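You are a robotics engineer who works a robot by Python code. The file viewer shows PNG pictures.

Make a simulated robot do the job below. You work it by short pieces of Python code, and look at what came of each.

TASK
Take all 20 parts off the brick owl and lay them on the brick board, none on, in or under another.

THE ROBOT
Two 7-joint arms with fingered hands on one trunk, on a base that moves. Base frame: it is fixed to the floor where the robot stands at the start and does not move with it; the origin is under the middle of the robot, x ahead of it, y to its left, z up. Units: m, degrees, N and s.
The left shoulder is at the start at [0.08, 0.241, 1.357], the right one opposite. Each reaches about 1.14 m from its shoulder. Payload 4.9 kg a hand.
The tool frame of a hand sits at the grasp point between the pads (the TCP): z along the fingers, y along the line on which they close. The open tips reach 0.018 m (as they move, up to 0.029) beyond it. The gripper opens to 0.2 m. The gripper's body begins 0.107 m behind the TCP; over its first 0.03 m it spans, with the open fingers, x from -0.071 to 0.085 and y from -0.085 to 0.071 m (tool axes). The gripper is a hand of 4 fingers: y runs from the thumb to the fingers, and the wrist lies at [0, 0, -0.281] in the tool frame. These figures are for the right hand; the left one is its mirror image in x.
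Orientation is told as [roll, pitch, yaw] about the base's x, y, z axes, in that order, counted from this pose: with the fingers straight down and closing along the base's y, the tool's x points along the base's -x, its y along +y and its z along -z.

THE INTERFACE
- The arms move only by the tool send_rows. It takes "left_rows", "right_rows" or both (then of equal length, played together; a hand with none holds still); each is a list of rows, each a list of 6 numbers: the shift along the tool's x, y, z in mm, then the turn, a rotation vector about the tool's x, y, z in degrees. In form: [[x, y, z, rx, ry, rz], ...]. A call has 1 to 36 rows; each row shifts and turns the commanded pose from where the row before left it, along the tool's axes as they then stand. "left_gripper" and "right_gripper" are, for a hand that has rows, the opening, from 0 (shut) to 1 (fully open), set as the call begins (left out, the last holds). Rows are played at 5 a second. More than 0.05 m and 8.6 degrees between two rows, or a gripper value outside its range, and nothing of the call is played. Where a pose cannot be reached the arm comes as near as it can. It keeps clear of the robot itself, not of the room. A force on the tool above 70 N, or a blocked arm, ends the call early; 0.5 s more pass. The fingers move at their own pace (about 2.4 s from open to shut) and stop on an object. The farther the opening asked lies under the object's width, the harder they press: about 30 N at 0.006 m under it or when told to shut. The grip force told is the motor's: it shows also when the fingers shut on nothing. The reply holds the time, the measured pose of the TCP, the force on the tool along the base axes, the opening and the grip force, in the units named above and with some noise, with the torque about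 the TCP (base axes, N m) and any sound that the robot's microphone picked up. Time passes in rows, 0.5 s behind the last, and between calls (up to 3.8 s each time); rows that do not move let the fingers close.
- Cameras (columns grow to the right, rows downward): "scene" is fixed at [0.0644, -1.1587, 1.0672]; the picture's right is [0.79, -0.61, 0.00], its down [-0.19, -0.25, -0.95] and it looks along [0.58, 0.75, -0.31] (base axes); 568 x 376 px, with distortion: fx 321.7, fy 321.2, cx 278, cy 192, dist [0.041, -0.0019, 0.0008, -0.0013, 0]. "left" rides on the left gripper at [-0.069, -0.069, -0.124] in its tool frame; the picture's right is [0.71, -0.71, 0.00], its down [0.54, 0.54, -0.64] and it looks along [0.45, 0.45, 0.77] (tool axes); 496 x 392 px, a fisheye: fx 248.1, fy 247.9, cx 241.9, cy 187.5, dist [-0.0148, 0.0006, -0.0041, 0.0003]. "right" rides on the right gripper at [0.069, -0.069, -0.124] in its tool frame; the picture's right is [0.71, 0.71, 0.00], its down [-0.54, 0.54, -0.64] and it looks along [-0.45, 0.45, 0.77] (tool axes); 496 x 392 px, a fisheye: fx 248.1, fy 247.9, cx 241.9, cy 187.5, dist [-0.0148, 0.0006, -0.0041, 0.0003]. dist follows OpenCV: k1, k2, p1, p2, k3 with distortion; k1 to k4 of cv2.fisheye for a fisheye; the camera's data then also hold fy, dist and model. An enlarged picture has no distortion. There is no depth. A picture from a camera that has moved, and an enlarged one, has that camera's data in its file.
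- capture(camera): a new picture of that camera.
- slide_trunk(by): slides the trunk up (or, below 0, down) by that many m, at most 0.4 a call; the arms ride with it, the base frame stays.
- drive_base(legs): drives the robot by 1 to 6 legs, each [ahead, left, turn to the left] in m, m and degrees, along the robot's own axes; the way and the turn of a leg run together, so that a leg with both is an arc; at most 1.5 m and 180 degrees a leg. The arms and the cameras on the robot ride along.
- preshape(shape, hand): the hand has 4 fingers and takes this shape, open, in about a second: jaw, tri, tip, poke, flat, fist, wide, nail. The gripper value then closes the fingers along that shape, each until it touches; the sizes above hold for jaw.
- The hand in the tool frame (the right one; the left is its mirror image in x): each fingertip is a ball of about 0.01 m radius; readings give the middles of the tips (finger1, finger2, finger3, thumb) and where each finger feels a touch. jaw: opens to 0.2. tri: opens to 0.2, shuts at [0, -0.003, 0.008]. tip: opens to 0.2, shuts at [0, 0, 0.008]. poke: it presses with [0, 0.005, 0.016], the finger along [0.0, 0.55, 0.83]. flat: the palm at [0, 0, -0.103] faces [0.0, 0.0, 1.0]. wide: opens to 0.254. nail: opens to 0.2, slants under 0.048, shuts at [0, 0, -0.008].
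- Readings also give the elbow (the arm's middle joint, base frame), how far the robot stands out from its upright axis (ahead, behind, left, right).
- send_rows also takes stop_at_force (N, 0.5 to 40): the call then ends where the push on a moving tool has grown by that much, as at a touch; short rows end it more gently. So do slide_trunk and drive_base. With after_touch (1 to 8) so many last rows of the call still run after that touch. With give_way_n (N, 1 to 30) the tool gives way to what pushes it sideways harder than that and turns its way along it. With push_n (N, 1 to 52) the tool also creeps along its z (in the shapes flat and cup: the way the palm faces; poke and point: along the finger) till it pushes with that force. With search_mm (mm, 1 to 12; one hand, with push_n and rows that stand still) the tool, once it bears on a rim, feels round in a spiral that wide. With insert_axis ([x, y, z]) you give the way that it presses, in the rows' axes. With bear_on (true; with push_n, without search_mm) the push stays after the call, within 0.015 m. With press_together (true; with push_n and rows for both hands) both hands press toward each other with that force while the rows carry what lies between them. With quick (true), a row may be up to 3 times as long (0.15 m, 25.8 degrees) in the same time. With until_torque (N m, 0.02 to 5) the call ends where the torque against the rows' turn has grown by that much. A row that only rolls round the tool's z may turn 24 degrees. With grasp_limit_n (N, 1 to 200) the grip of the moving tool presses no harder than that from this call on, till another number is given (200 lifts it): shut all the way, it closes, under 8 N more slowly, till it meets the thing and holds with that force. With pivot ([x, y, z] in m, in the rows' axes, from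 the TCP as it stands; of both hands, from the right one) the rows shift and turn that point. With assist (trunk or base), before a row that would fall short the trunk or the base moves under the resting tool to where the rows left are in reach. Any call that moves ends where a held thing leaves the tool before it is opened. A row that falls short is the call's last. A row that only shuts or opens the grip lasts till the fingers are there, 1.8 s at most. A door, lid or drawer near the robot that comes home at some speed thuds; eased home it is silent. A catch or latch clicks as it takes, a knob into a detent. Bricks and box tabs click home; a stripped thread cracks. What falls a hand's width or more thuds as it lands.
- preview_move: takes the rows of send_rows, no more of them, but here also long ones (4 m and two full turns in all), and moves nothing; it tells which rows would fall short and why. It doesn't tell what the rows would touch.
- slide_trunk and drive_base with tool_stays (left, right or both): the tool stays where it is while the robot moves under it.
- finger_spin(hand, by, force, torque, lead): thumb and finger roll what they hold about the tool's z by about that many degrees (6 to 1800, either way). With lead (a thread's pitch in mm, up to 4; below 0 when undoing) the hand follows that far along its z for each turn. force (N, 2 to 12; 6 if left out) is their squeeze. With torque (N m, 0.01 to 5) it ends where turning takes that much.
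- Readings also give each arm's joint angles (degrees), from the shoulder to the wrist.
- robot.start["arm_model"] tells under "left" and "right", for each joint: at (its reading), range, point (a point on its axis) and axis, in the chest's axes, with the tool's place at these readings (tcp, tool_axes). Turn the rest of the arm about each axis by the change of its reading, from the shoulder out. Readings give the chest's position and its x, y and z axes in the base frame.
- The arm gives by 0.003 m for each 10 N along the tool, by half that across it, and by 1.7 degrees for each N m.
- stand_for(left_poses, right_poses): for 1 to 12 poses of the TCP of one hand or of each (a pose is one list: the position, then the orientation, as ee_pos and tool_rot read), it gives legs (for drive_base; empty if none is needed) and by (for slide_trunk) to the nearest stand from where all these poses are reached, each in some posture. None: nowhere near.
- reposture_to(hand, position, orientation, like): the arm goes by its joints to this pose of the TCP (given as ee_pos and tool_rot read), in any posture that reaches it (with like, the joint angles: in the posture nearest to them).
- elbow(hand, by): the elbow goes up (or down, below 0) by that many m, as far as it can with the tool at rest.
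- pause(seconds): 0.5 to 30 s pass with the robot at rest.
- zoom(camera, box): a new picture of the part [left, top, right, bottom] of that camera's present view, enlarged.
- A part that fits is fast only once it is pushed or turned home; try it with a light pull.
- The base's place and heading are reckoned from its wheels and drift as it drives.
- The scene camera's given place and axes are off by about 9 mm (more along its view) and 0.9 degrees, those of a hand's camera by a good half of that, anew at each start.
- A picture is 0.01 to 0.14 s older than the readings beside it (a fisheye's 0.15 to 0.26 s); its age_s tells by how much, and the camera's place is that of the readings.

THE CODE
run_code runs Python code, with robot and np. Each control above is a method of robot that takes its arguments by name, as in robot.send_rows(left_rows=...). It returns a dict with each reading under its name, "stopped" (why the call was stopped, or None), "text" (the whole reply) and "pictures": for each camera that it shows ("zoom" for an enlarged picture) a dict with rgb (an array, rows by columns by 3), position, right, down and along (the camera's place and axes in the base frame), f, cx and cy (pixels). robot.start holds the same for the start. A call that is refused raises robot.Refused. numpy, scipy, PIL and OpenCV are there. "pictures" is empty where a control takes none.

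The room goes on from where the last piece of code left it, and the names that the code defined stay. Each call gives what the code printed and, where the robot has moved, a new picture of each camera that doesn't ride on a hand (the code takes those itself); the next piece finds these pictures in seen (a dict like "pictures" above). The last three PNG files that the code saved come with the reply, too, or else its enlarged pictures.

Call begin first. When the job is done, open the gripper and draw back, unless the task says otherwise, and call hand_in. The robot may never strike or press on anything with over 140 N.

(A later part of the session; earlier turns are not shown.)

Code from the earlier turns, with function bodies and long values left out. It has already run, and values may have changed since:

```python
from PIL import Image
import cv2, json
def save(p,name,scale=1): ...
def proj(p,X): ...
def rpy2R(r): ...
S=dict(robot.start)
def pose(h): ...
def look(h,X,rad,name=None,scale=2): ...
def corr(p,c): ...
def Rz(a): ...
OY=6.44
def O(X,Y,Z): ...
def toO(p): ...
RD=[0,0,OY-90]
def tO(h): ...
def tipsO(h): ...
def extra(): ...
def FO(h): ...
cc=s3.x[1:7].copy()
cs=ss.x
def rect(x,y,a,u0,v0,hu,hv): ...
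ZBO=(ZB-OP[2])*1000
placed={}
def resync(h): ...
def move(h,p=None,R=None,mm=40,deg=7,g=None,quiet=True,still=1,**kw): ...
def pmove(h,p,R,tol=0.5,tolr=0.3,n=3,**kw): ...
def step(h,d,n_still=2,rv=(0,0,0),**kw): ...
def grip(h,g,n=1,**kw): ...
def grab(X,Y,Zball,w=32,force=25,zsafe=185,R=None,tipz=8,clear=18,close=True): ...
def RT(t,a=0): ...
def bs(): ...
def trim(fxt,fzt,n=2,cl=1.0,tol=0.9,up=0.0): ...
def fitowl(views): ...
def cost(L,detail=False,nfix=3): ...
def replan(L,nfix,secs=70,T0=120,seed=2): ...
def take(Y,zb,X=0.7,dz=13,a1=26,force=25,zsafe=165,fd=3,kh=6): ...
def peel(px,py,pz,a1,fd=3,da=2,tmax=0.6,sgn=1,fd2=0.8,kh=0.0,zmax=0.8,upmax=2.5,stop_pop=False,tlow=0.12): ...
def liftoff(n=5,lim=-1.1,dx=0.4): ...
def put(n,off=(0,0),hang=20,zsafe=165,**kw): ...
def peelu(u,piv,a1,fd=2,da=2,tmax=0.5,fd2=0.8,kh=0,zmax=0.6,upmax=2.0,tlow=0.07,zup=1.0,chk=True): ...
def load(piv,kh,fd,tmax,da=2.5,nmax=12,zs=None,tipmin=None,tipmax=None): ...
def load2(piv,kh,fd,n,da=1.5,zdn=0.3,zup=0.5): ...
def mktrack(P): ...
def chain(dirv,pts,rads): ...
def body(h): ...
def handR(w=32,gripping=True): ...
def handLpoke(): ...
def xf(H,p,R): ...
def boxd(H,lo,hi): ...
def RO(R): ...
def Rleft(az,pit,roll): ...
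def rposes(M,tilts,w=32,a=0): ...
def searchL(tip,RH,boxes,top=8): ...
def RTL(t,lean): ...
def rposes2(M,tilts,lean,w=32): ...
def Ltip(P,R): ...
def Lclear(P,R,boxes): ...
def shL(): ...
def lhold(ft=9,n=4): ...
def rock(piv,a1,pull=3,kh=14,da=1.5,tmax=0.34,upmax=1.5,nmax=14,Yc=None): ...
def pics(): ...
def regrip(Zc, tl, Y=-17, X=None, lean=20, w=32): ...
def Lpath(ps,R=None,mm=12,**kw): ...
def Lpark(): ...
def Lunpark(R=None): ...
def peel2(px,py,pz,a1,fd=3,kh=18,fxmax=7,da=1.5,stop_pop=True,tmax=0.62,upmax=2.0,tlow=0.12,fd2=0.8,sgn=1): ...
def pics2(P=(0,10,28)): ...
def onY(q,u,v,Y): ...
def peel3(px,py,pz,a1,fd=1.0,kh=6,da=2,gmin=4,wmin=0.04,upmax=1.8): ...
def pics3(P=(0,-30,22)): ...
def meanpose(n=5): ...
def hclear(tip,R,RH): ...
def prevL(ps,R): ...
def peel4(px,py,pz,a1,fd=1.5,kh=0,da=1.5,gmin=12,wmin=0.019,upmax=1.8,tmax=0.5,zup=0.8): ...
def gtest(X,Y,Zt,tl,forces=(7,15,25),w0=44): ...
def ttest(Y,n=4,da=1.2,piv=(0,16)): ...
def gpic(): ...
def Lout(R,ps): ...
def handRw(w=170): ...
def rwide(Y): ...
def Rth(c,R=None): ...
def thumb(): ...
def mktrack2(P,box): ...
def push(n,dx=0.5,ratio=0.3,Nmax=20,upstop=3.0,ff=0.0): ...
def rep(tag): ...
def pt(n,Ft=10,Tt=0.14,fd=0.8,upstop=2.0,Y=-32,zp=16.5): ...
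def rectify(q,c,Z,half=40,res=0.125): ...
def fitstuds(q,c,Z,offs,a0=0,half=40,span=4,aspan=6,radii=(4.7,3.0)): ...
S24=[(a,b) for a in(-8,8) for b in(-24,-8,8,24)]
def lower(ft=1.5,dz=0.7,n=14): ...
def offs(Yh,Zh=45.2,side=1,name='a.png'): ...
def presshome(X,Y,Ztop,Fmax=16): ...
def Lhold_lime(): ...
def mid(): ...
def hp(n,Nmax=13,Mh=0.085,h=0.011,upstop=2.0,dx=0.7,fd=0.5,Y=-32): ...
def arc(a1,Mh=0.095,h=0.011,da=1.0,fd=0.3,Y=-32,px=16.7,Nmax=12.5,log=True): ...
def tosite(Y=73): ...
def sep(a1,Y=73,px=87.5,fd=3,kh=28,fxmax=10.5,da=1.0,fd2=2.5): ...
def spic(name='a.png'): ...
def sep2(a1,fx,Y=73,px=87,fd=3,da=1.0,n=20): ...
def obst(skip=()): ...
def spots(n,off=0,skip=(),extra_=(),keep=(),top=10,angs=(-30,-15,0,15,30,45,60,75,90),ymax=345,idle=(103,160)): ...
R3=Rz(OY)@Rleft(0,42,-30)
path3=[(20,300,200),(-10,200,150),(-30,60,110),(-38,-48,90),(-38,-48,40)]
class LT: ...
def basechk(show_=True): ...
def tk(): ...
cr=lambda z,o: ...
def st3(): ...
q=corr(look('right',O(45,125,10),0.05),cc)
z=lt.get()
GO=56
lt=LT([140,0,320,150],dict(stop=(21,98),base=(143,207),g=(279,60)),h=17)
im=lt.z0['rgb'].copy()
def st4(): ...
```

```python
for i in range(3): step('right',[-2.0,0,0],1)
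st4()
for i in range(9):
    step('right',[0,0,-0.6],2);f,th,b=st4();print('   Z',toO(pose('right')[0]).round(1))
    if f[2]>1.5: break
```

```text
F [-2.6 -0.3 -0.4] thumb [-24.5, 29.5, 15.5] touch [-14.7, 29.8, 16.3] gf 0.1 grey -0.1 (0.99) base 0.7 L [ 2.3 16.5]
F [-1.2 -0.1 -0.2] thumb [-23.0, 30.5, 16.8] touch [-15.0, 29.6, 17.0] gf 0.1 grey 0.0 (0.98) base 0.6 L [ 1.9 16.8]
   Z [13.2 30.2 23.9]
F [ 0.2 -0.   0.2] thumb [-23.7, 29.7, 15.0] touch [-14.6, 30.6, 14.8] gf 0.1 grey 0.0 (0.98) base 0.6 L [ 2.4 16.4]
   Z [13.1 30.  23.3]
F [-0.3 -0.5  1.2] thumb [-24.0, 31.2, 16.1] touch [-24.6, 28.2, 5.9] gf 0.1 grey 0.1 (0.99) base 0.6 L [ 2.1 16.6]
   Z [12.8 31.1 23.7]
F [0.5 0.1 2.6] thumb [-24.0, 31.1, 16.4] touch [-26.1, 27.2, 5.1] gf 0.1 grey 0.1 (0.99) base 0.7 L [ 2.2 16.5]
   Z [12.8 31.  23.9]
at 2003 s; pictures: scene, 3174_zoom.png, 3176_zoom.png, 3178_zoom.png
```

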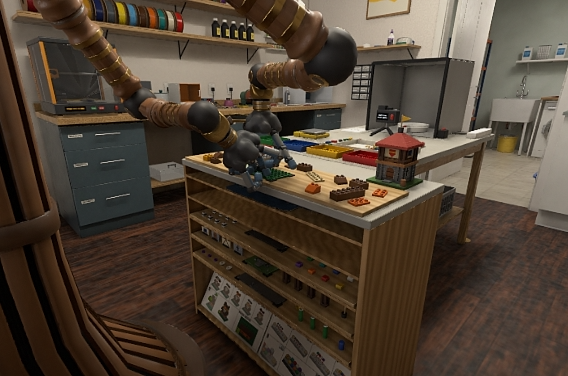

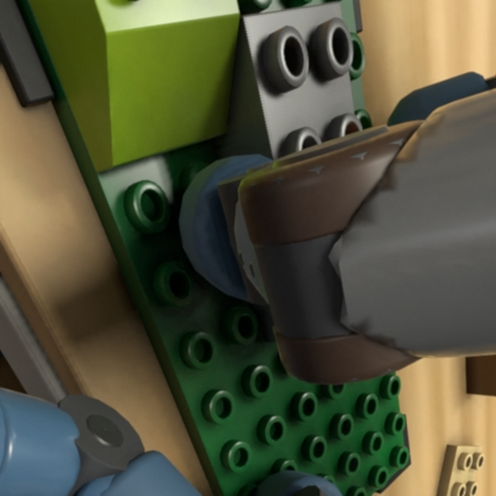

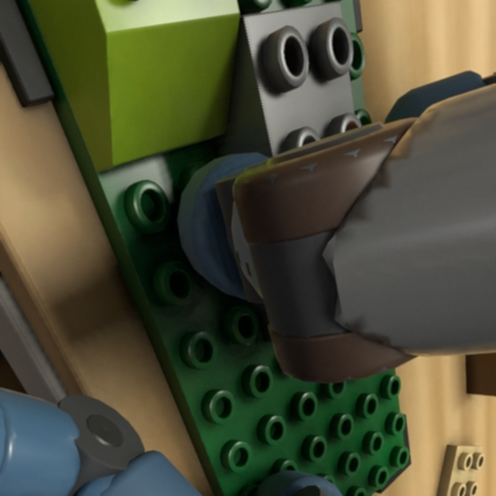

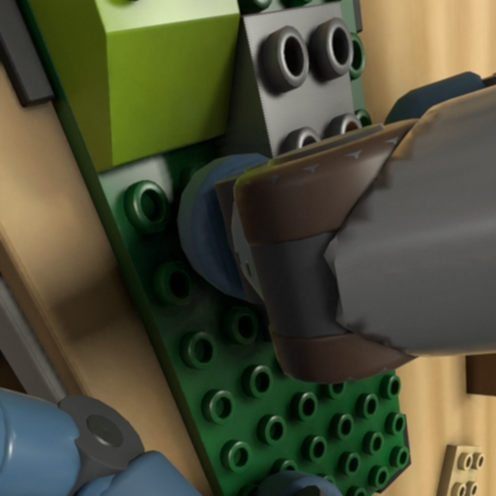

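```python
step('right',[-0.5,1.5,0.9],2);st4()
for i in range(14):
    f,t=FO('right')
    if -f[0]>10.5: break
    step('right',[1.1,0,float(np.clip(0.2*f[2],-.3,.3))],2);f,th,b=st4()
print('--- up');z0=toO(pose('right')[0])[2]
for i in range(10):
    f,t=FO('right')
    step('right',[float(np.clip(0.5*(11+f[0]),-.6,.6)),0,0.5],2);f,th,b=st4();print('   dZ',(toO(pose('right')[0])[2]-z0).round(1))
    if th>2 or extra() or f[2]<-7 or b>2.5 or -f[0]<7: break
save(lt.z,'b.png',1.4)
```

```text
F [-0.2  0.1  0.1] thumb [-24.8, 31.3, 15.4] touch 0 gf 0.1 grey 0.0 (0.99) base 0.6 L [ 2.4 17. ]
F [-0.4  0.1  0.3] thumb [-24.9, 32.4, 17.5] touch 0 gf 0.0 grey 0.1 (1.00) base 0.6 L [ 1.  16.3]
F [-0.6 -0.1 -0.4] thumb [-23.3, 32.3, 17.5] touch [-14.3, 32.7, 17.8] gf 0.1 grey 0.1 (0.99) base 0.6 L [ 1.8 16.6]
F [-2.1  0.1  2.7] thumb [-23.1, 32.3, 15.9] touch [-20.4, 31.5, 10.9] gf 0.1 grey 0.0 (0.99) base 0.6 L [ 2.1 16.3]
F [-3.2 -0.   0.6] thumb [-22.9, 32.1, 15.8] touch [-17.6, 31.7, 13.0] gf 0.1 grey 0.1 (1.00) base 0.7 L [ 2.6 17. ]
F [-4.9  0.4  0.6] thumb [-21.7, 32.0, 17.0] touch [-14.8, 31.8, 15.4] gf 0.1 grey 0.0 (0.99) base 0.7 L [ 2.4 16.8]
F [-6.6 -0.2  0.8] thumb [-22.8, 33.1, 18.2] touch [-15.4, 34.0, 18.3] gf 0.0 grey 0.1 (0.99) base 0.7 L [ 2.5 16.2]
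F [-8.2 -0.4  1.3] thumb [-22.9, 33.2, 18.1] touch [-15.9, 34.1, 16.1] gf 0.1 grey 0.1 (1.00) base 0.9 L [ 2.4 16.4]
F [-10.3  -0.7   1.2] thumb [-21.8, 33.3, 15.4] touch [-14.8, 33.4, 15.8] gf 0.0 grey 0.1 (0.99) base 1.1 L [ 2.8 16.5]
F [-12.3   0.6  -0.3] thumb [-21.3, 33.1, 15.4] touch [-14.2, 32.8, 16.3] gf 0.0 grey 0.2 (0.99) base 1.2 L [ 2.6 16.3]
--- up
F [-13.    0.5  -0.3] thumb [-21.4, 33.5, 16.5] touch [-13.6, 33.0, 16.3] gf 0.0 grey 0.2 (1.00) base 1.3 L [ 2.5 15.9]
   dZ -0.1
F [-13.2   0.4  -1.3] thumb [-20.0, 33.1, 17.2] touch [-13.7, 33.1, 16.4] gf 0.0 grey 0.3 (0.98) base 1.3 L [ 2.5 15.7]
   dZ 0.4
F [-12.6  -0.8  -2.6] thumb [-19.9, 33.1, 17.4] touch [-12.0, 32.8, 17.0] gf 0.1 grey 0.4 (0.99) base 1.4 L [ 2.8 16. ]
   dZ 0.7
F [-10.6   0.2  -3.4] thumb [-19.9, 33.0, 17.5] touch [-12.2, 32.5, 18.0] gf 0.0 grey 0.3 (0.99) base 1.4 L [ 3.1 16.9]
   dZ 0.9
F [-10.1   0.3  -3. ] thumb [-21.4, 32.0, 16.4] touch [-14.0, 33.1, 16.2] gf 0.0 grey 0.4 (0.99) base 1.3 L [ 2.9 17. ]
   dZ 0.0
F [-9.3  0.5 -3.3] thumb [-20.8, 31.9, 18.3] touch [-13.0, 33.0, 17.8] gf 0.1 grey 0.5 (1.00) base 1.3 L [ 2.3 16.3]
   dZ 1.9
F [-10.7  -0.8  -3.7] thumb [-20.5, 33.3, 18.1] touch [-13.6, 33.5, 17.8] gf 0.1 grey 0.5 (0.99) base 1.4 L [ 3.2 16.7]
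   dZ 1.5
F [-10.7   0.7  -4.8] thumb [-21.0, 32.3, 16.1] touch [-14.1, 33.0, 16.5] gf 0.1 grey 0.8 (0.98) base 1.3 L [ 3.3 16.5] heard: pop
   dZ 1.3
at 2022 s; pictures: scene, b.png
```

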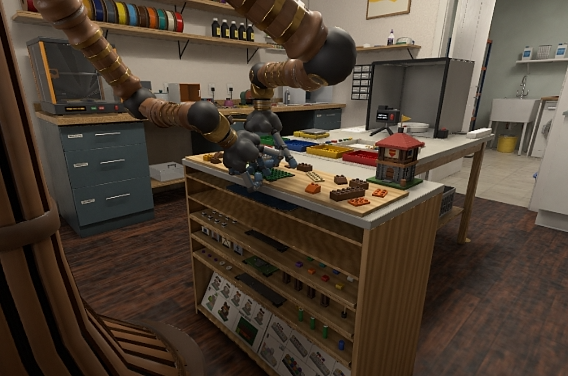

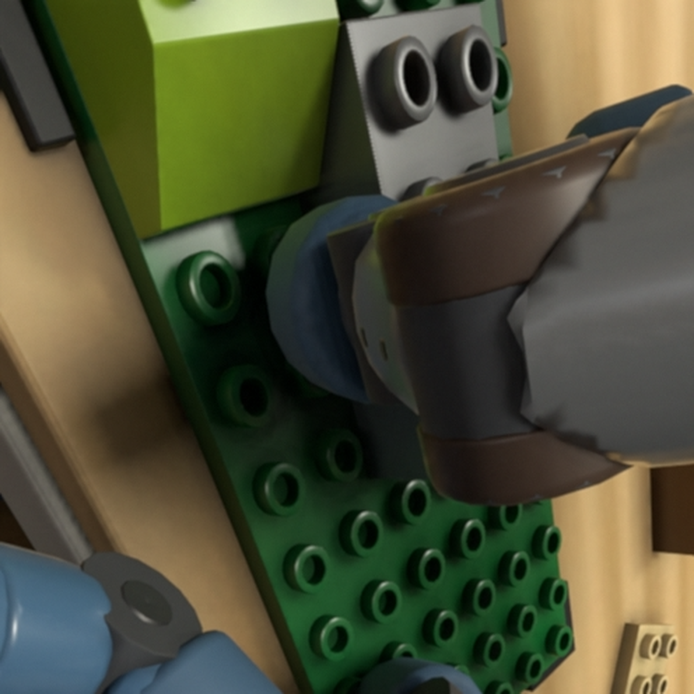

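```python
def lever(n,thmax,ratio=0.36,Nmin=4,Nmax=13.5,dz=0.55):
    th=(lt.d['g'][0]-lt.d['base'][0])/2.7
    for i in range(n):
        f,t=FO('right');a=np.radians(th);P=-f[[0,2]];Nn=P@[np.cos(a),-np.sin(a)];U=P@[np.sin(a),np.cos(a)]
        M=Nn*0.016+U*0.032;Nw=float(np.clip(M/(0.016+0.032*ratio),Nmin,Nmax))
        dn=float(np.clip(0.45*(Nw-Nn),-1.2,0.7))
        v=np.array([np.cos(a),-np.sin(a)])*(dn+dz*0.5)+np.array([np.sin(a),np.cos(a)])*dz
        r=step('right',[v[0],float(np.clip(0.15*f[1],-.3,.3)),v[1]],2)
        print('N %.1f U %.1f M %.2f |'%(Nn,U,M),end=' ');f,th,b=st4()
        if r['stopped'] or th>thmax or b>2.6 or -f[0]<1.5 or f[2]>4: break
lever(10,8);save(lt.z,'b.png',1.4)
```

```text
N 10.6 U 5.0 M 0.33 | F [-11.4  -0.2  -4.8] thumb [-20.8, 32.3, 16.6] touch [-14.5, 32.4, 16.6] gf 0.1 grey 1.3 (0.99) base 1.3 L [ 3.2 16.4]
N 11.3 U 5.1 M 0.34 | F [-12.4   0.1  -4.6] thumb [-19.0, 31.8, 18.9] touch [-14.3, 32.5, 17.6] gf 0.0 grey 2.3 (0.99) base 1.3 L [ 3.2 16.1]
N 12.2 U 5.1 M 0.36 | F [-14.    0.1  -4.4] thumb [-17.6, 31.9, 18.5] touch [-13.1, 32.5, 17.2] gf 0.1 grey 3.4 (0.99) base 1.3 L [ 4.1 16.4]
N 13.7 U 5.2 M 0.39 | F [-14.   -0.1  -4. ] thumb [-18.5, 32.3, 19.9] touch [-12.7, 33.3, 18.9] gf 0.1 grey 4.8 (0.97) base 1.3 L [ 3.4 16.1]
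N 13.6 U 5.2 M 0.38 | F [-10.6   0.1   7.5] thumb [-7.1, 33.1, 30.8] touch [-1.7, 33.4, 26.5] gf 0.1 grey -0.6 (0.24) base 1.5 L [ 3.8 15.9]
at 2028 s; pictures: scene, b.png
```

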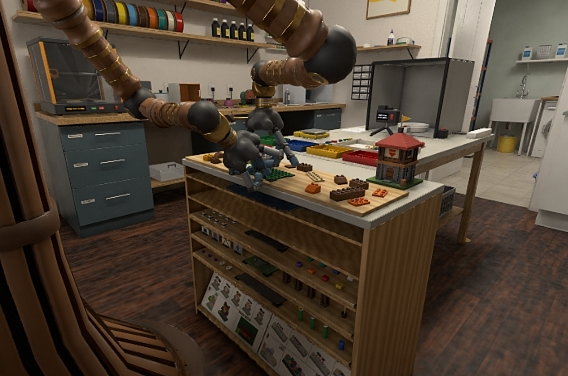

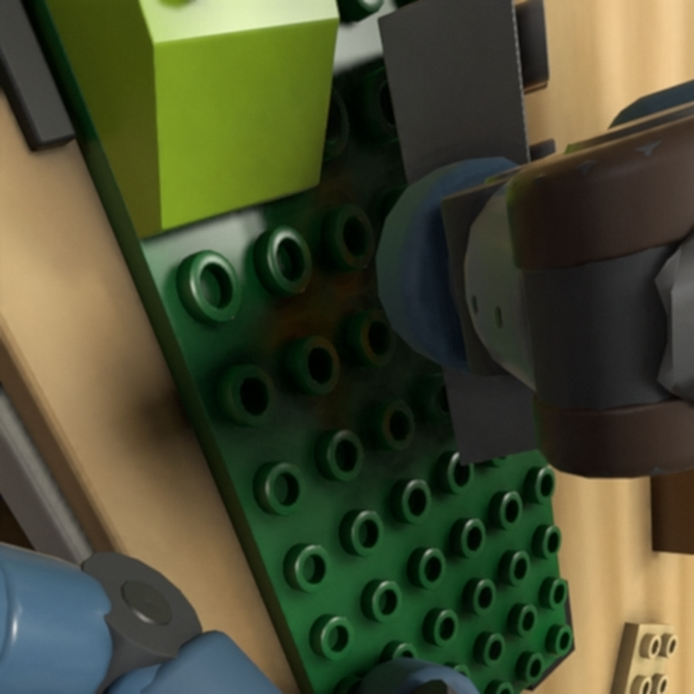

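```python
rep('now');print(tipsO('right'))
zr=look('right',O(10,40,15),0.06,'c.png',1.6)
z=look('scene',O(10,30,15),0.06,'a.png',1.5)
p=robot.capture(camera='left')['pictures']['left'];save(p,'b.png',1.6)
```

```text
now Z 35.0 w 0.0537 gf 0.1 centres 66.4 [0.0003, 0.0375, 0.0083] [-0.0004, -0.0289, 0.0045] [[-0.0001, -0.0234, 0.0087]] [-10.6   0.1   7.5] []
[[21.5, 179.8, 48.0], [59.2, 34.0, 26.4], [21.6, -111.8, 48.6], [-7.1, 33.1, 30.8]]
at 2028 s; pictures: c.png, a.png, b.png
```

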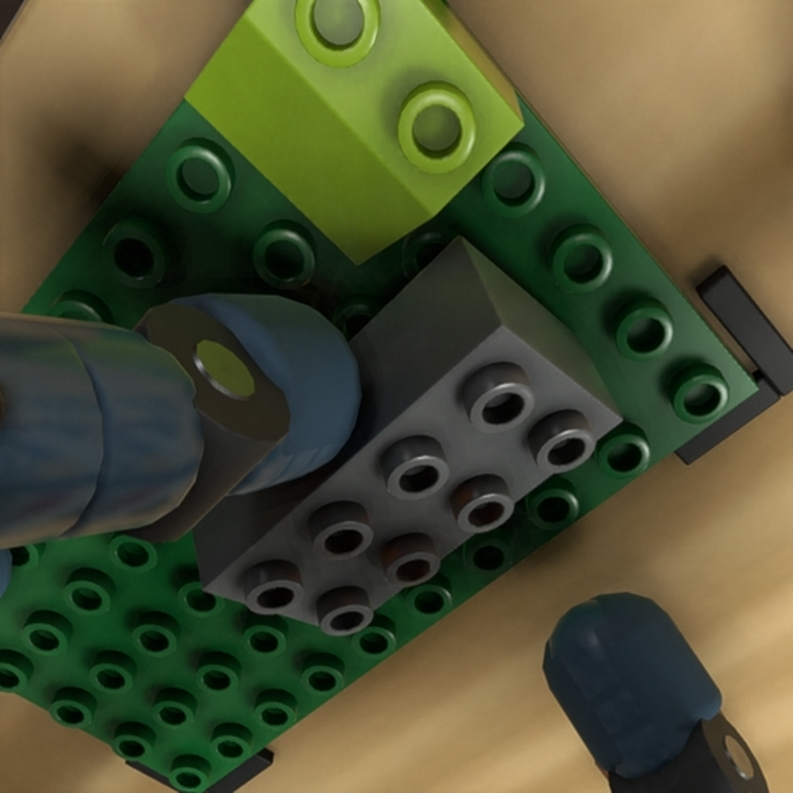

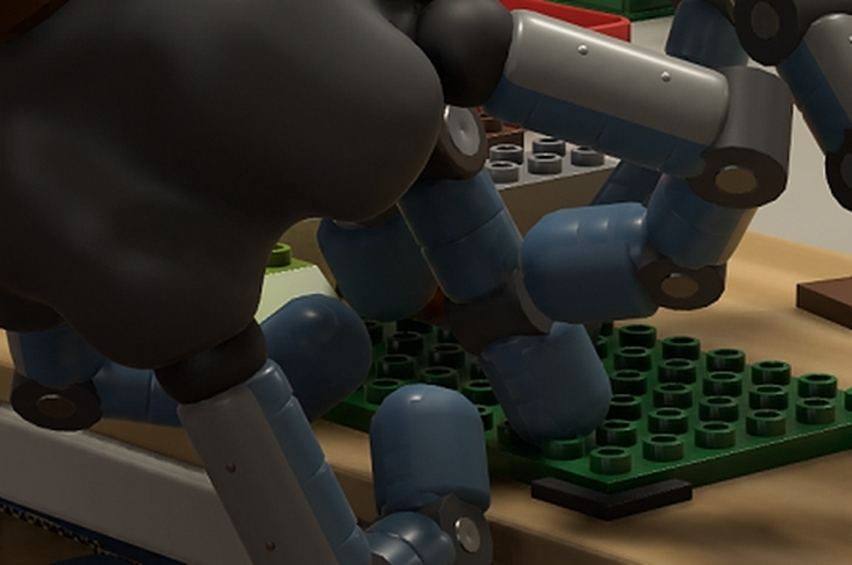

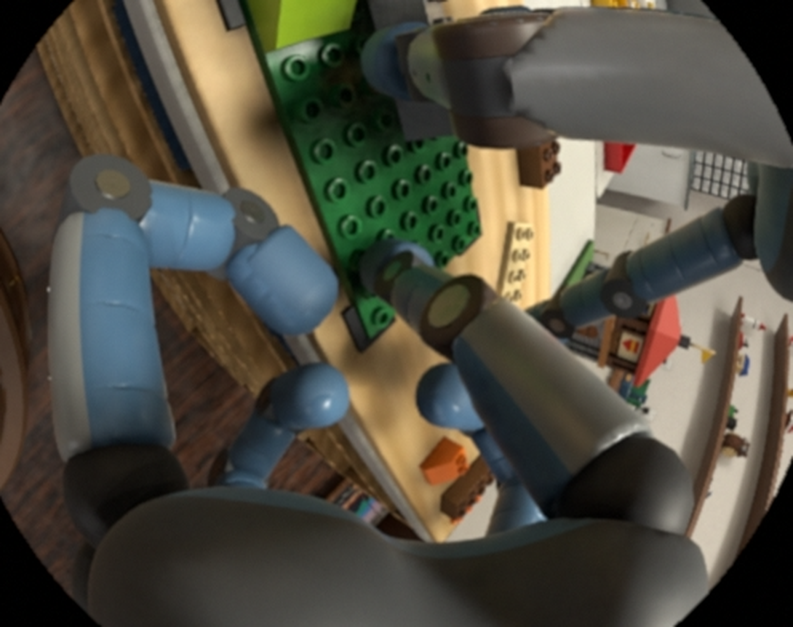

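```python
for i in range(14):
    f,t=FO('right');m=np.hypot(f[0],f[2])
    if m<1.0: break
    step('right',[f[0]/m*1.2,0,f[2]/m*1.2],1);print(FO('right')[0],tipsO('right')[3],extra())
save(lt.get(),'b.png',1.4)
zr=look('right',O(10,40,15),0.06,'c.png',1.4)
```

```text
[-1.  -0.5  1.1] [-13.3, 31.3, 23.9] []
[-0.5 -0.2  0.5] [-14.5, 31.5, 24.1] []
at 2030 s; pictures: scene, b.png, c.png
```

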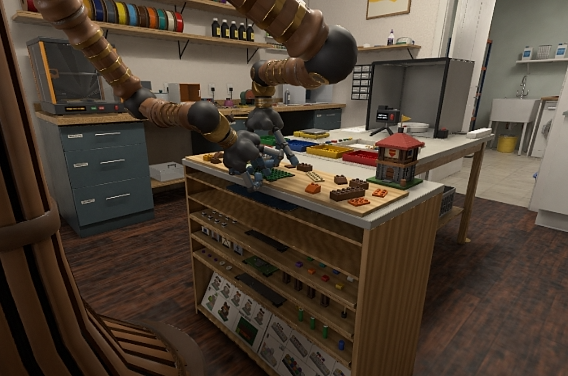

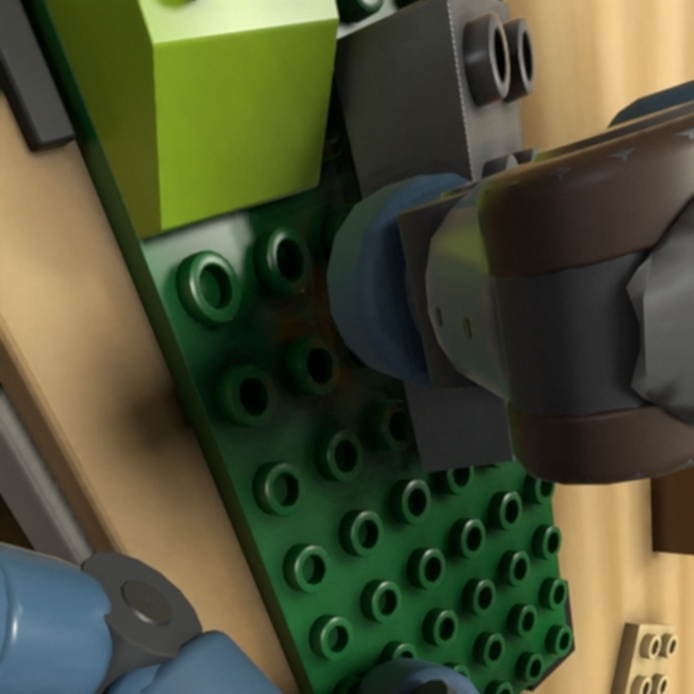

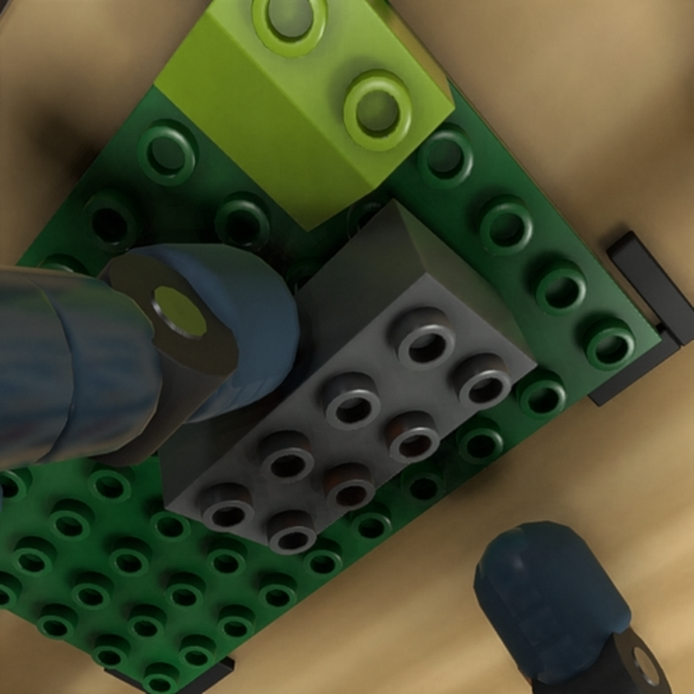

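```python
for i in range(10):
    step('right',[-1.5,0,0],1);print(FO('right')[0],tipsO('right')[3],extra())
save(lt.get(),'b.png',1.4)
move('right',O(3,32,62),RD,mm=4,still=2)
zr=look('right',O(5,36,15),0.06,'c.png',1.4)
save(lt.get(),'a.png',1.4)
```

```text
[-0.  -1.   0.5] [-16.8, 32.1, 23.5] []
[ 0.3  0.3 -0.4] [-17.4, 32.0, 24.7] []
[ 0.2 -0.4  0.2] [-19.1, 31.0, 24.5] []
[ 0.4  0.2 -0.3] [-21.9, 31.4, 24.7] []
[-0.3 -0.7 -0.3] [-22.3, 32.0, 24.9] []
[0.4 0.3 0.5] [-24.8, 30.6, 24.8] []
[ 0.5 -0.1 -0.7] [-25.4, 32.0, 23.7] []
[ 0.2  0.2 -0.3] [-27.4, 32.0, 24.0] []
[ 0.4 -0.2  0.2] [-29.5, 32.1, 24.2] []
[-0.5 -0.7 -0.5] [-30.3, 32.0, 25.4] []
at 2041 s; pictures: scene, b.png, c.png, a.png
```

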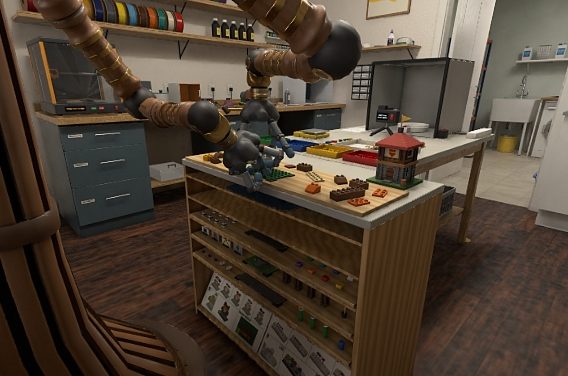

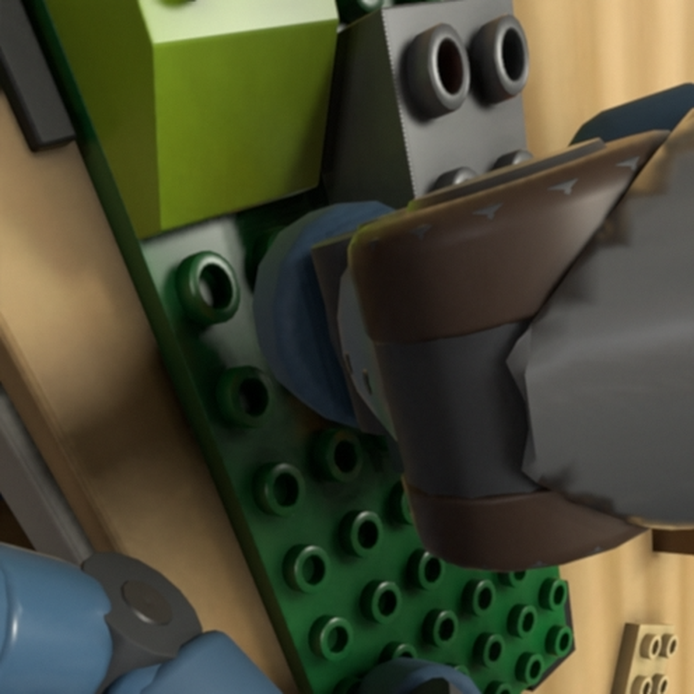

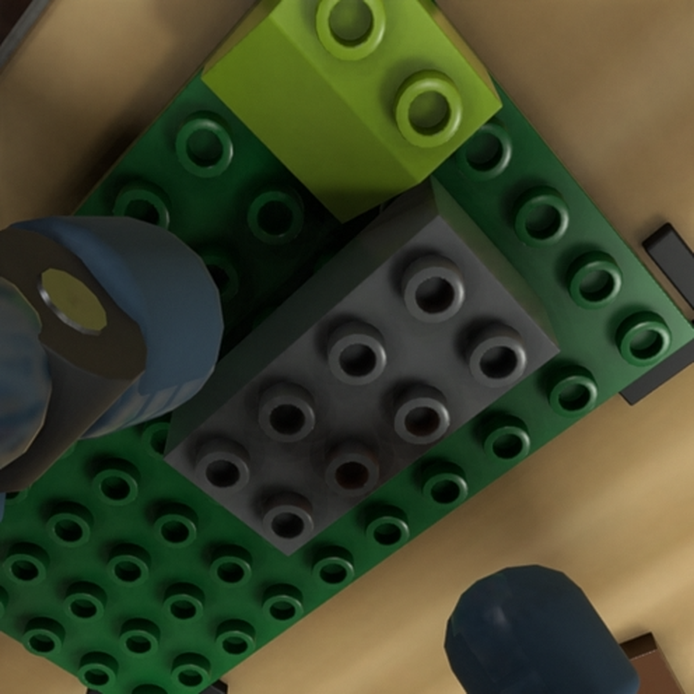

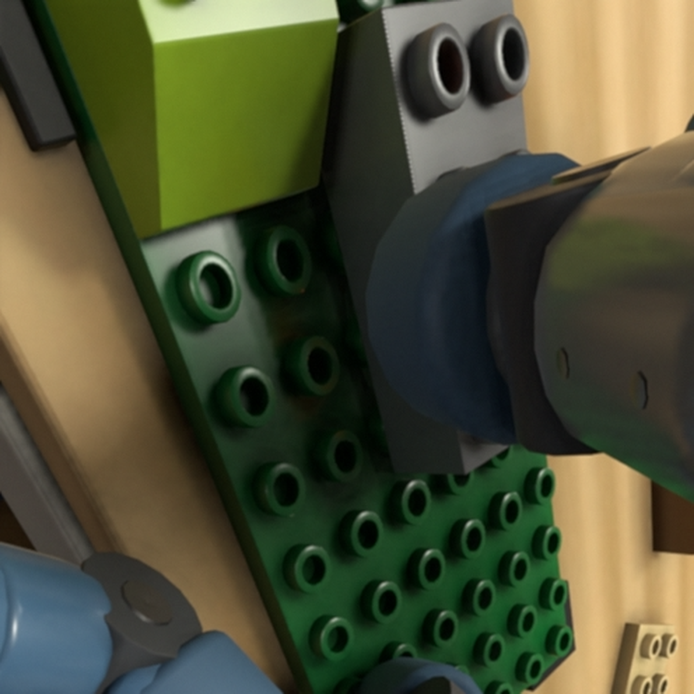

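```python
move('right',O(30,32,105),RD,mm=12,still=1);move('right',O(110,10,120),RD,mm=20,still=1)
for i in range(4): step('left',[0,0,2],1)
shL();resync('left')
Lpath([(-37,-48,40)],R3,mm=6);Lpath(path3[3::-1],R3,mm=25);print(extra())
Lpath([(15,450,210)],R3,mm=30);print(S['left_joint angles'])
z=look('scene',O(0,30,15),0.07,'a.png',1.5)
```

```text
L tip [-36.1, -48.1, 9.5] F [2.6 1.  3.5] [[-38.1, -48.6, 4.1]] []
L tip [-39.5, -49.8, 40.8] F [ 0.1 -0.4 -0.2] [] []
L tip [18.7, 299.4, 199.7] F [-0.1  0.1 -0.7] [] []
[]
L tip [12.8, 450.7, 210.4] F [-0.1  0.8 -1.1] [] []
[92.4, 85.6, -113.0, 137.0, 24.8, -49.5, -82.2]
at 2057 s; pictures: scene, a.png
```

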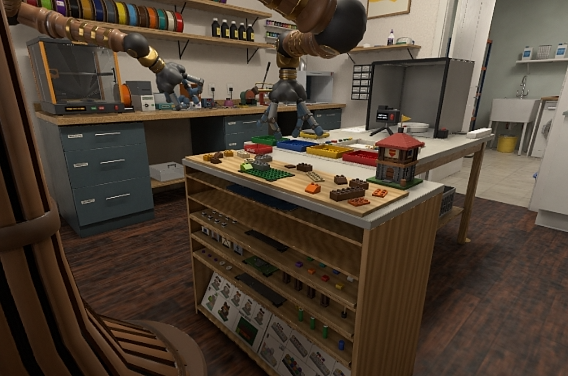

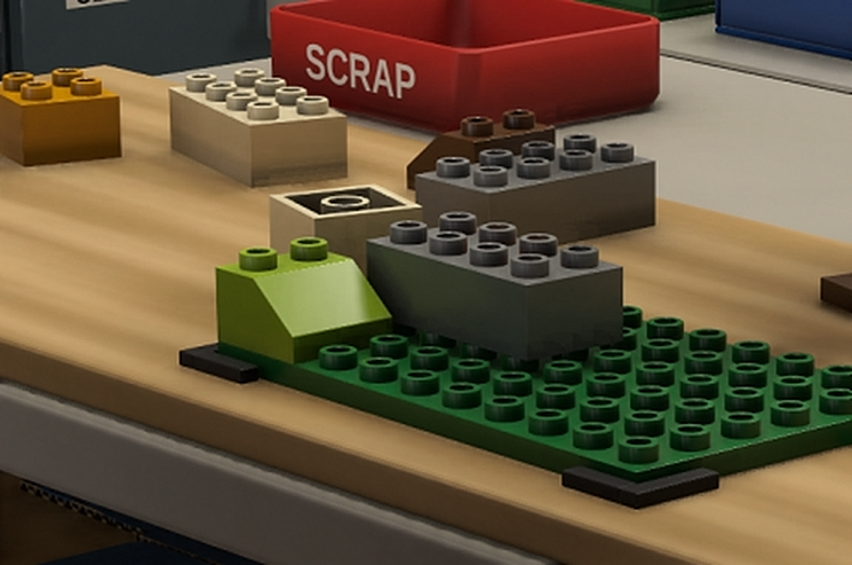

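```python
move('right',O(10,40,100),RD,mm=20,g=50/200,still=2);pmove('right',O(10,40,90),RD,n=2)
q=corr(look('right',O(3,34,22),0.07),cc)
for Z in(26,27,28):
    pg,im=fitstuds(q,(3,32),Z,S24,half=50,span=5);print(Z,pg)
Image.fromarray(im).save('b.png')
qs=corr(look('scene',O(0,30,15),0.07),cs);ims=qs['rgb'].copy()
for Z,col in((26,(255,0,0)),(28,(0,255,255))):
    pg,_=fitstuds(q,(3,32),Z,S24,half=50,span=5)
    for o in S24:
        u=proj(qs,O(pg[0]+o[0],pg[1]+o[1],Z))[0];cv2.circle(ims,(int(u[0]),int(u[1])),1,col,-1)
Image.fromarray(ims).resize((1136,754)).save('a.png')
spots('greyL',off=0,keep=[rect(-20,-150,0,0,0,45,55)])
```

```text
26 [ 4.75 31.23 -0.94]
27 [ 4.39 31.58 -0.91]
28 [ 4.01 31.95 -0.91]
[13.0, 36.0, 234.0, 90.0, [22.3, 19.4, 14.5, 13.0], 70.0]
[12.2, 36.0, 238.0, 90.0, [22.3, 15.4, 14.5, 12.2], 70.0]
[6.8, -8.0, 182.0, 45.0, [14.8, 30.4, 19.1, 6.8], 24.1]
[6.3, 124.0, 74.0, 30.0, [12.3, 14.7, 11.7, 20.6], 12.1]
[6.2, 120.0, 74.0, 30.0, [12.2, 10.7, 13.7, 17.1], 16.1]
[5.4, -8.0, 178.0, 45.0, [12.0, 31.0, 19.1, 5.4], 24.1]
[4.6, 52.0, 242.0, -30.0, [13.8, 4.6, 4.9, 8.9], 84.1]
[4.5, 32.0, 258.0, -30.0, [13.7, 4.5, 9.5, 24.9], 68.1]
[4.3, 32.0, -258.0, 60.0, [14.3, 4.3, 14.2, 4.4], 62.3]
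[4.2, -20.0, 158.0, 60.0, [10.2, 16.7, 50.2, 5.8], 10.3]
at 2060 s; pictures: scene, b.png, a.png
```

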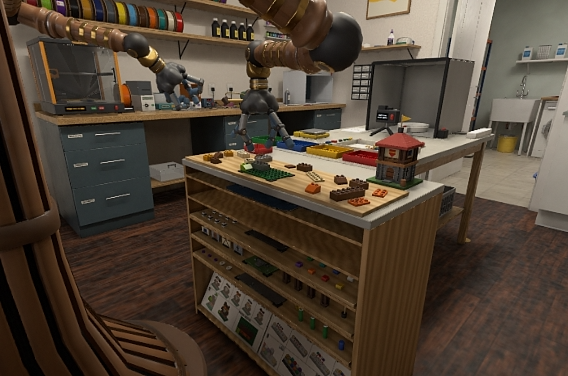

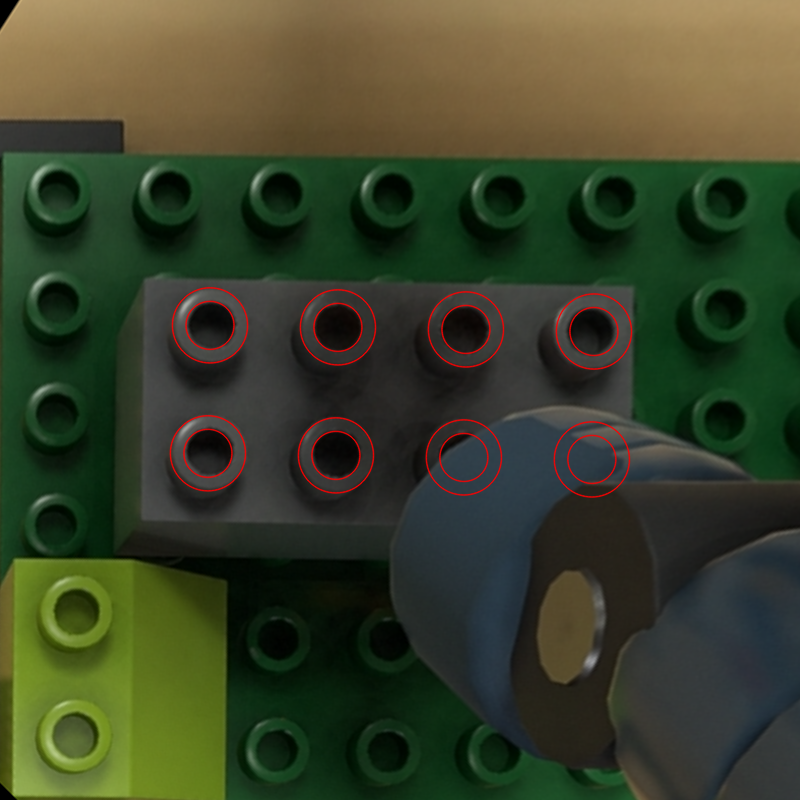

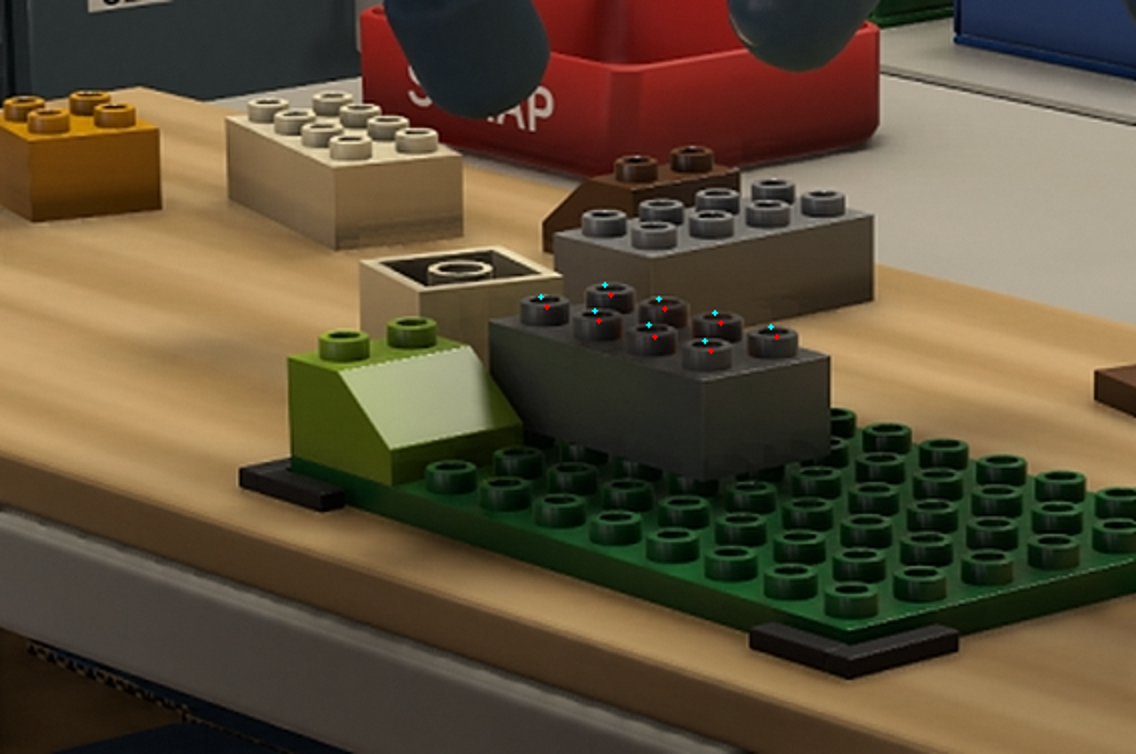

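```python
Rg=rpy2R([0,0,OY-90-0.9])
grab(4.5,31.8,16.3,zsafe=70,close=False,clear=16,R=Rg);rep('down')
grip('right',0,1,grasp_limit_n=10);step('right',[0,0,0],3);rep('shut')
if S['right_fingertips'][1][1]-S['right_fingertips'][3][1]>0.033:
    for i in range(6):
        step('right',[0.3,0,1.5],1);f=FO('right')[0];print(f,S['right_grip_width'],S['right_grasp_force'],extra())
        if f[2]<-1.6: break
rep('up')
z=look('scene',O(0,30,20),0.07,'a.png',1.5)
zr=look('right',O(5,36,25),0.06,'c.png',1.3)
```

```text
down Z 24.1 w 0.0471 gf 0.1 centres 65.4 [-0.0005, 0.0327, 0.0079] [-0.0001, -0.0327, 0.0078] [] [-0.1 -0.   0.3] []
shut Z 24.1 w 0.0279 gf 10.2 centres 39.9 [0.0009, 0.0201, 0.0051] [0.0001, -0.0198, 0.0065] [[-0.0003, 0.0163, 0.0066], [0.0003, -0.0152, 0.0066]] [-0.1  0.1  1.5] []
[-0.3 -0.2  1.2] 0.0279 9.8 []
[-0.7  0.1 -0.2] 0.0279 9.9 []
[ 0.3 -0.2 -0.5] 0.0282 9.9 []
[-0.2  0.3 -0.1] 0.0282 10.0 []
[ 0.1  0.3 -0.6] 0.0282 10.2 []
[ 0.7 -0.4  0.5] 0.0282 10.4 []
up Z 32.6 w 0.0282 gf 10.4 centres 41.3 [-0.0008, 0.0207, 0.0058] [-0.0003, -0.0206, 0.0064] [[0.0004, 0.0166, 0.0055], [-0.0008, -0.0149, 0.0055]] [ 0.7 -0.4  0.5] []
at 2071 s; pictures: scene, a.png, c.png
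```

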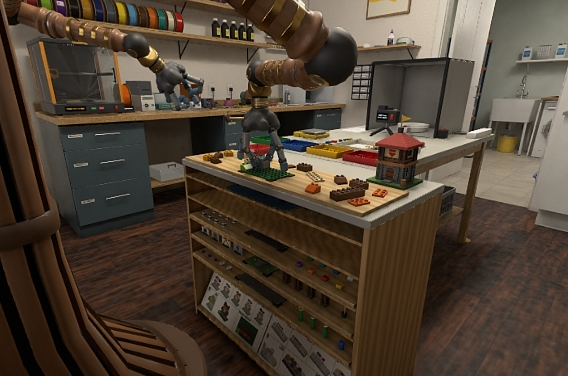

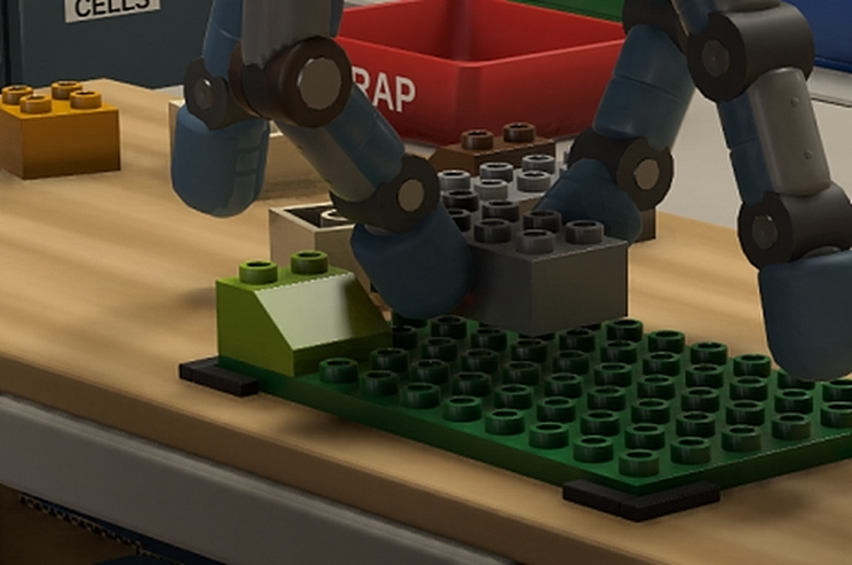

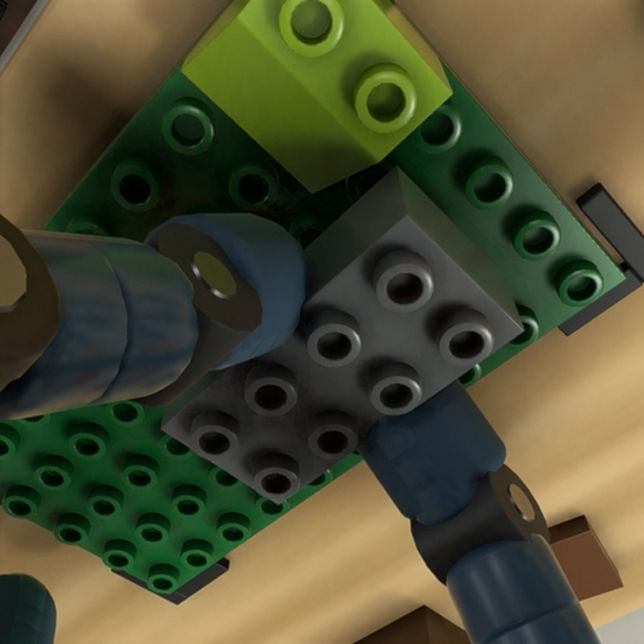

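```python
put('greyL',hang=20.3,zsafe=100,xy=(36,235),a=90)
z=look('scene',O(30,160,10),0.16,'a.png',1.5)
```

```text
O [ 35.8 233.8  13.3] tilt -0.5 F [ 0.2 -0.5  0.4] T [0.02 0.02 0.01] w 0.028 gf 9.9 [[36.9, 249.3, 7.2], [36.4, 217.8, 7.6]] ['stopped in row 8 (right hand): the force on the tool changed']
0.0475 []
at 2083 s; pictures: scene, c.png, a.png
```

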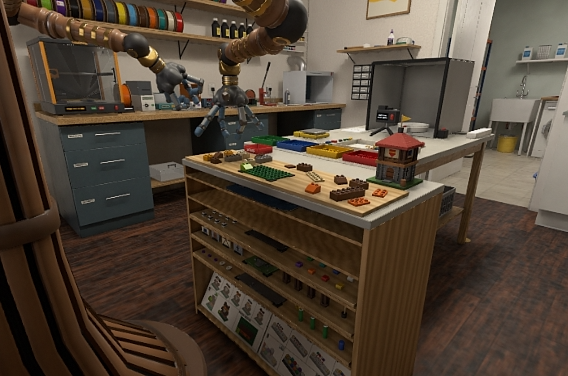

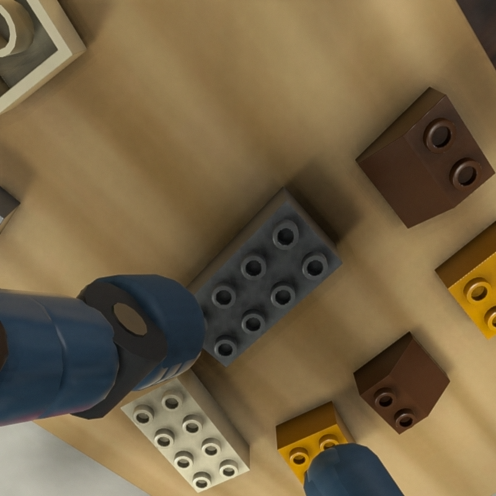

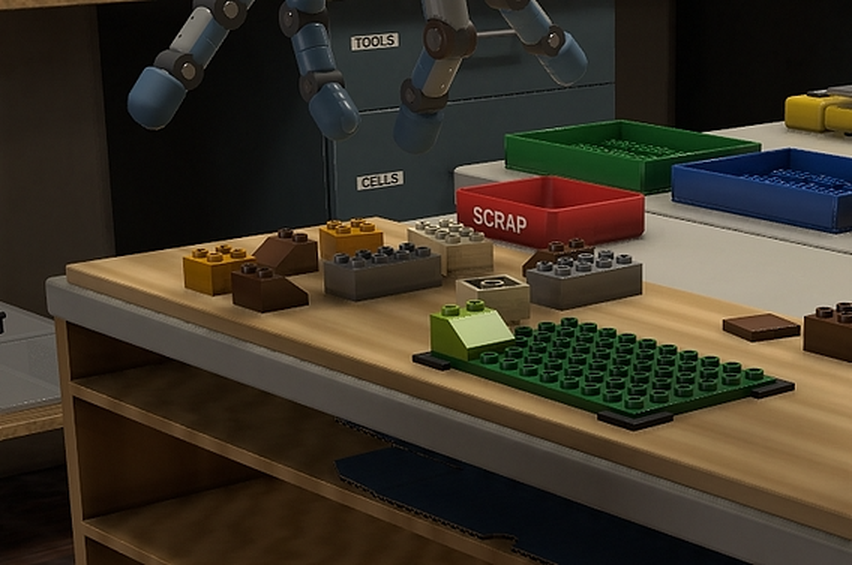

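```python
def rposeA(M,a,w):
    R=RO(RT(0,a));return xf(handR(w,False),np.array(M,float)-R[:,2]*8,R)
bxs=[((-48,48,0),(-15,80,23)),((-48,-80,-5),(48,80,4.4)),((-55,215,-5),(150,340,18)),((-52,-400,-5),(150,-220,18)),((10,104,-5),(55,147,18))]
for a in (0,10,20):
    c,s_=np.cos(np.radians(a)),np.sin(np.radians(a))
    RHl=np.concatenate([rposeA((-57+33*c+dx,71+33*s_,z),a,46) for dx,z in((-3,15),(6,16),(14,24),(0,40),(0,70))])
    for tip in [(-35,-64,11),(-35,-48,11),(-35,-32,11),(-35,-16,11),(-35,0,11),(-35,16,11)]:
        print(a,tip,hclear(tip,R3,RHl),[[float(x) for x in r] for r in searchL(tip,RHl,bxs,top=1)])
```

```text
0 (-35, -64, 11) (-3.9, -3.9, 9.7) [[4.5, 4.5, 4.9, 0.0, 35.0, -60.0, -0.7]]
0 (-35, -48, 11) (-0.6, -0.6, 9.7) [[7.1, 7.1, 4.7, 0.0, 35.0, -30.0, -0.87]]
0 (-35, -32, 11) (1.2, 1.2, 9.7) [[10.6, 10.6, 4.1, 0.0, 30.0, -15.0, -0.88]]
0 (-35, -16, 11) (-2.5, -2.5, 9.7) [[6.5, 6.5, 3.2, 10.0, 35.0, -30.0, -0.87]]
0 (-35, 0, 11) (-3.5, -3.5, 9.7) [[4.8, 4.8, 2.2, -10.0, 30.0, -15.0, -0.88]]
0 (-35, 16, 11) (-12.2, -12.2, 9.7) [[2.2, 2.2, 4.7, 0.0, 35.0, -30.0, -0.87]]
10 (-35, -64, 11) (13.2, 13.2, 9.7) [[18.4, 18.4, 11.1, 0.0, 45.0, -60.0, -0.78]]
10 (-35, -48, 11) (4.5, 4.5, 9.7) [[17.6, 22.5, 5.9, 0.0, 40.0, -45.0, -0.83]]
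10 (-35, -32, 11) (1.3, 1.3, 9.7) [[17.6, 19.8, 5.9, 0.0, 40.0, -45.0, -0.83]]
10 (-35, -16, 11) (4.8, 4.8, 9.7) [[14.0, 18.1, 4.7, 0.0, 35.0, -30.0, -0.87]]
10 (-35, 0, 11) (-3.3, -3.3, 9.7) [[8.5, 8.5, 4.7, 0.0, 35.0, -30.0, -0.87]]
10 (-35, 16, 11) (-14.0, -14.0, 9.7) [[1.3, 1.3, 2.7, -10.0, 40.0, -30.0, -0.9]]
20 (-35, -64, 11) (11.0, 11.0, 9.7) [[37.5, 38.9, 12.5, -10.0, 45.0, -60.0, -0.78]]
20 (-35, -48, 11) (4.1, 4.1, 9.7) [[30.8, 30.8, 12.5, -10.0, 45.0, -60.0, -0.78]]
20 (-35, -32, 11) (3.1, 3.1, 9.7) [[24.0, 28.3, 8.0, -10.0, 40.0, -60.0, -0.74]]
20 (-35, -16, 11) (7.1, 7.1, 9.7) [[16.4, 16.4, 6.1, -10.0, 35.0, -90.0, -0.48]]
20 (-35, 0, 11) (-5.1, -5.1, 9.7) [[8.2, 10.9, 2.7, -10.0, 40.0, -30.0, -0.9]]
20 (-35, 16, 11) (-15.1, -15.1, 9.7) [[0.5, 0.5, 2.2, -10.0, 30.0, -15.0, -0.88]]
at 2083 s; pictures: none, as the robot has not moved
```

```python
A=15;c,s_=np.cos(np.radians(A)),np.sin(np.radians(A));R4=Rz(OY)@Rleft(0,42,-50);tipL=(-35,-32,11)
ML=np.array([-57+33*c,71+33*s_])
for M in [(110,10,112),(70,50,100),(30,75,90),(0,80,80),(ML[0]-3,ML[1],70),(ML[0]-3,ML[1],40),(ML[0]-3,ML[1],15),(ML[0]+14,ML[1],24)]:
    print(np.round(M),hclear(tipL,R4,rposeA(M,A,46)))
move('right',O(60,150,120),RT(0,45),mm=25,still=0);move('right',O(110,10,120),RD,mm=25,still=2)
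path4=[(20,300,200),(-10,200,150),(-30,60,110),(-38,-32,90),(-37,-32,40)]
RH2=rposes2((110,10,112),[0],0);print([hclear(P,R4,RH2) for P in path4])
print(prevL(path4+[tipL],R4))
```

```text
[110  10 112] (109.7, 109.7, 7.6)
[ 70  50 100] (76.8, 76.8, 7.6)
[30 75 90] (57.5, 57.5, 7.6)
[ 0 80 80] (37.3, 37.3, 7.6)
[-28.  80.  70.] (20.1, 20.1, 7.6)
[-28.  80.  40.] (22.2, 22.2, 7.6)
[-28.  80.  15.] (16.7, 16.7, 7.6)
[-11.  80.  24.] (29.6, 29.6, 7.6)
[(130.7, 130.7, 164.0), (44.1, 44.1, 115.2), (52.5, 52.5, 81.7), (79.1, 79.1, 78.8), (97.5, 97.5, 31.4)]
every row is in reach
left fingertips at the last pose, as now bent (base frame): [[0.575, -0.324, 0.821], [0.583, -0.372, 0.824], [0.615, -0.364, 0.859], [0.629, -0.34, 0.809]]
at 2087 s; pictures: scene
```

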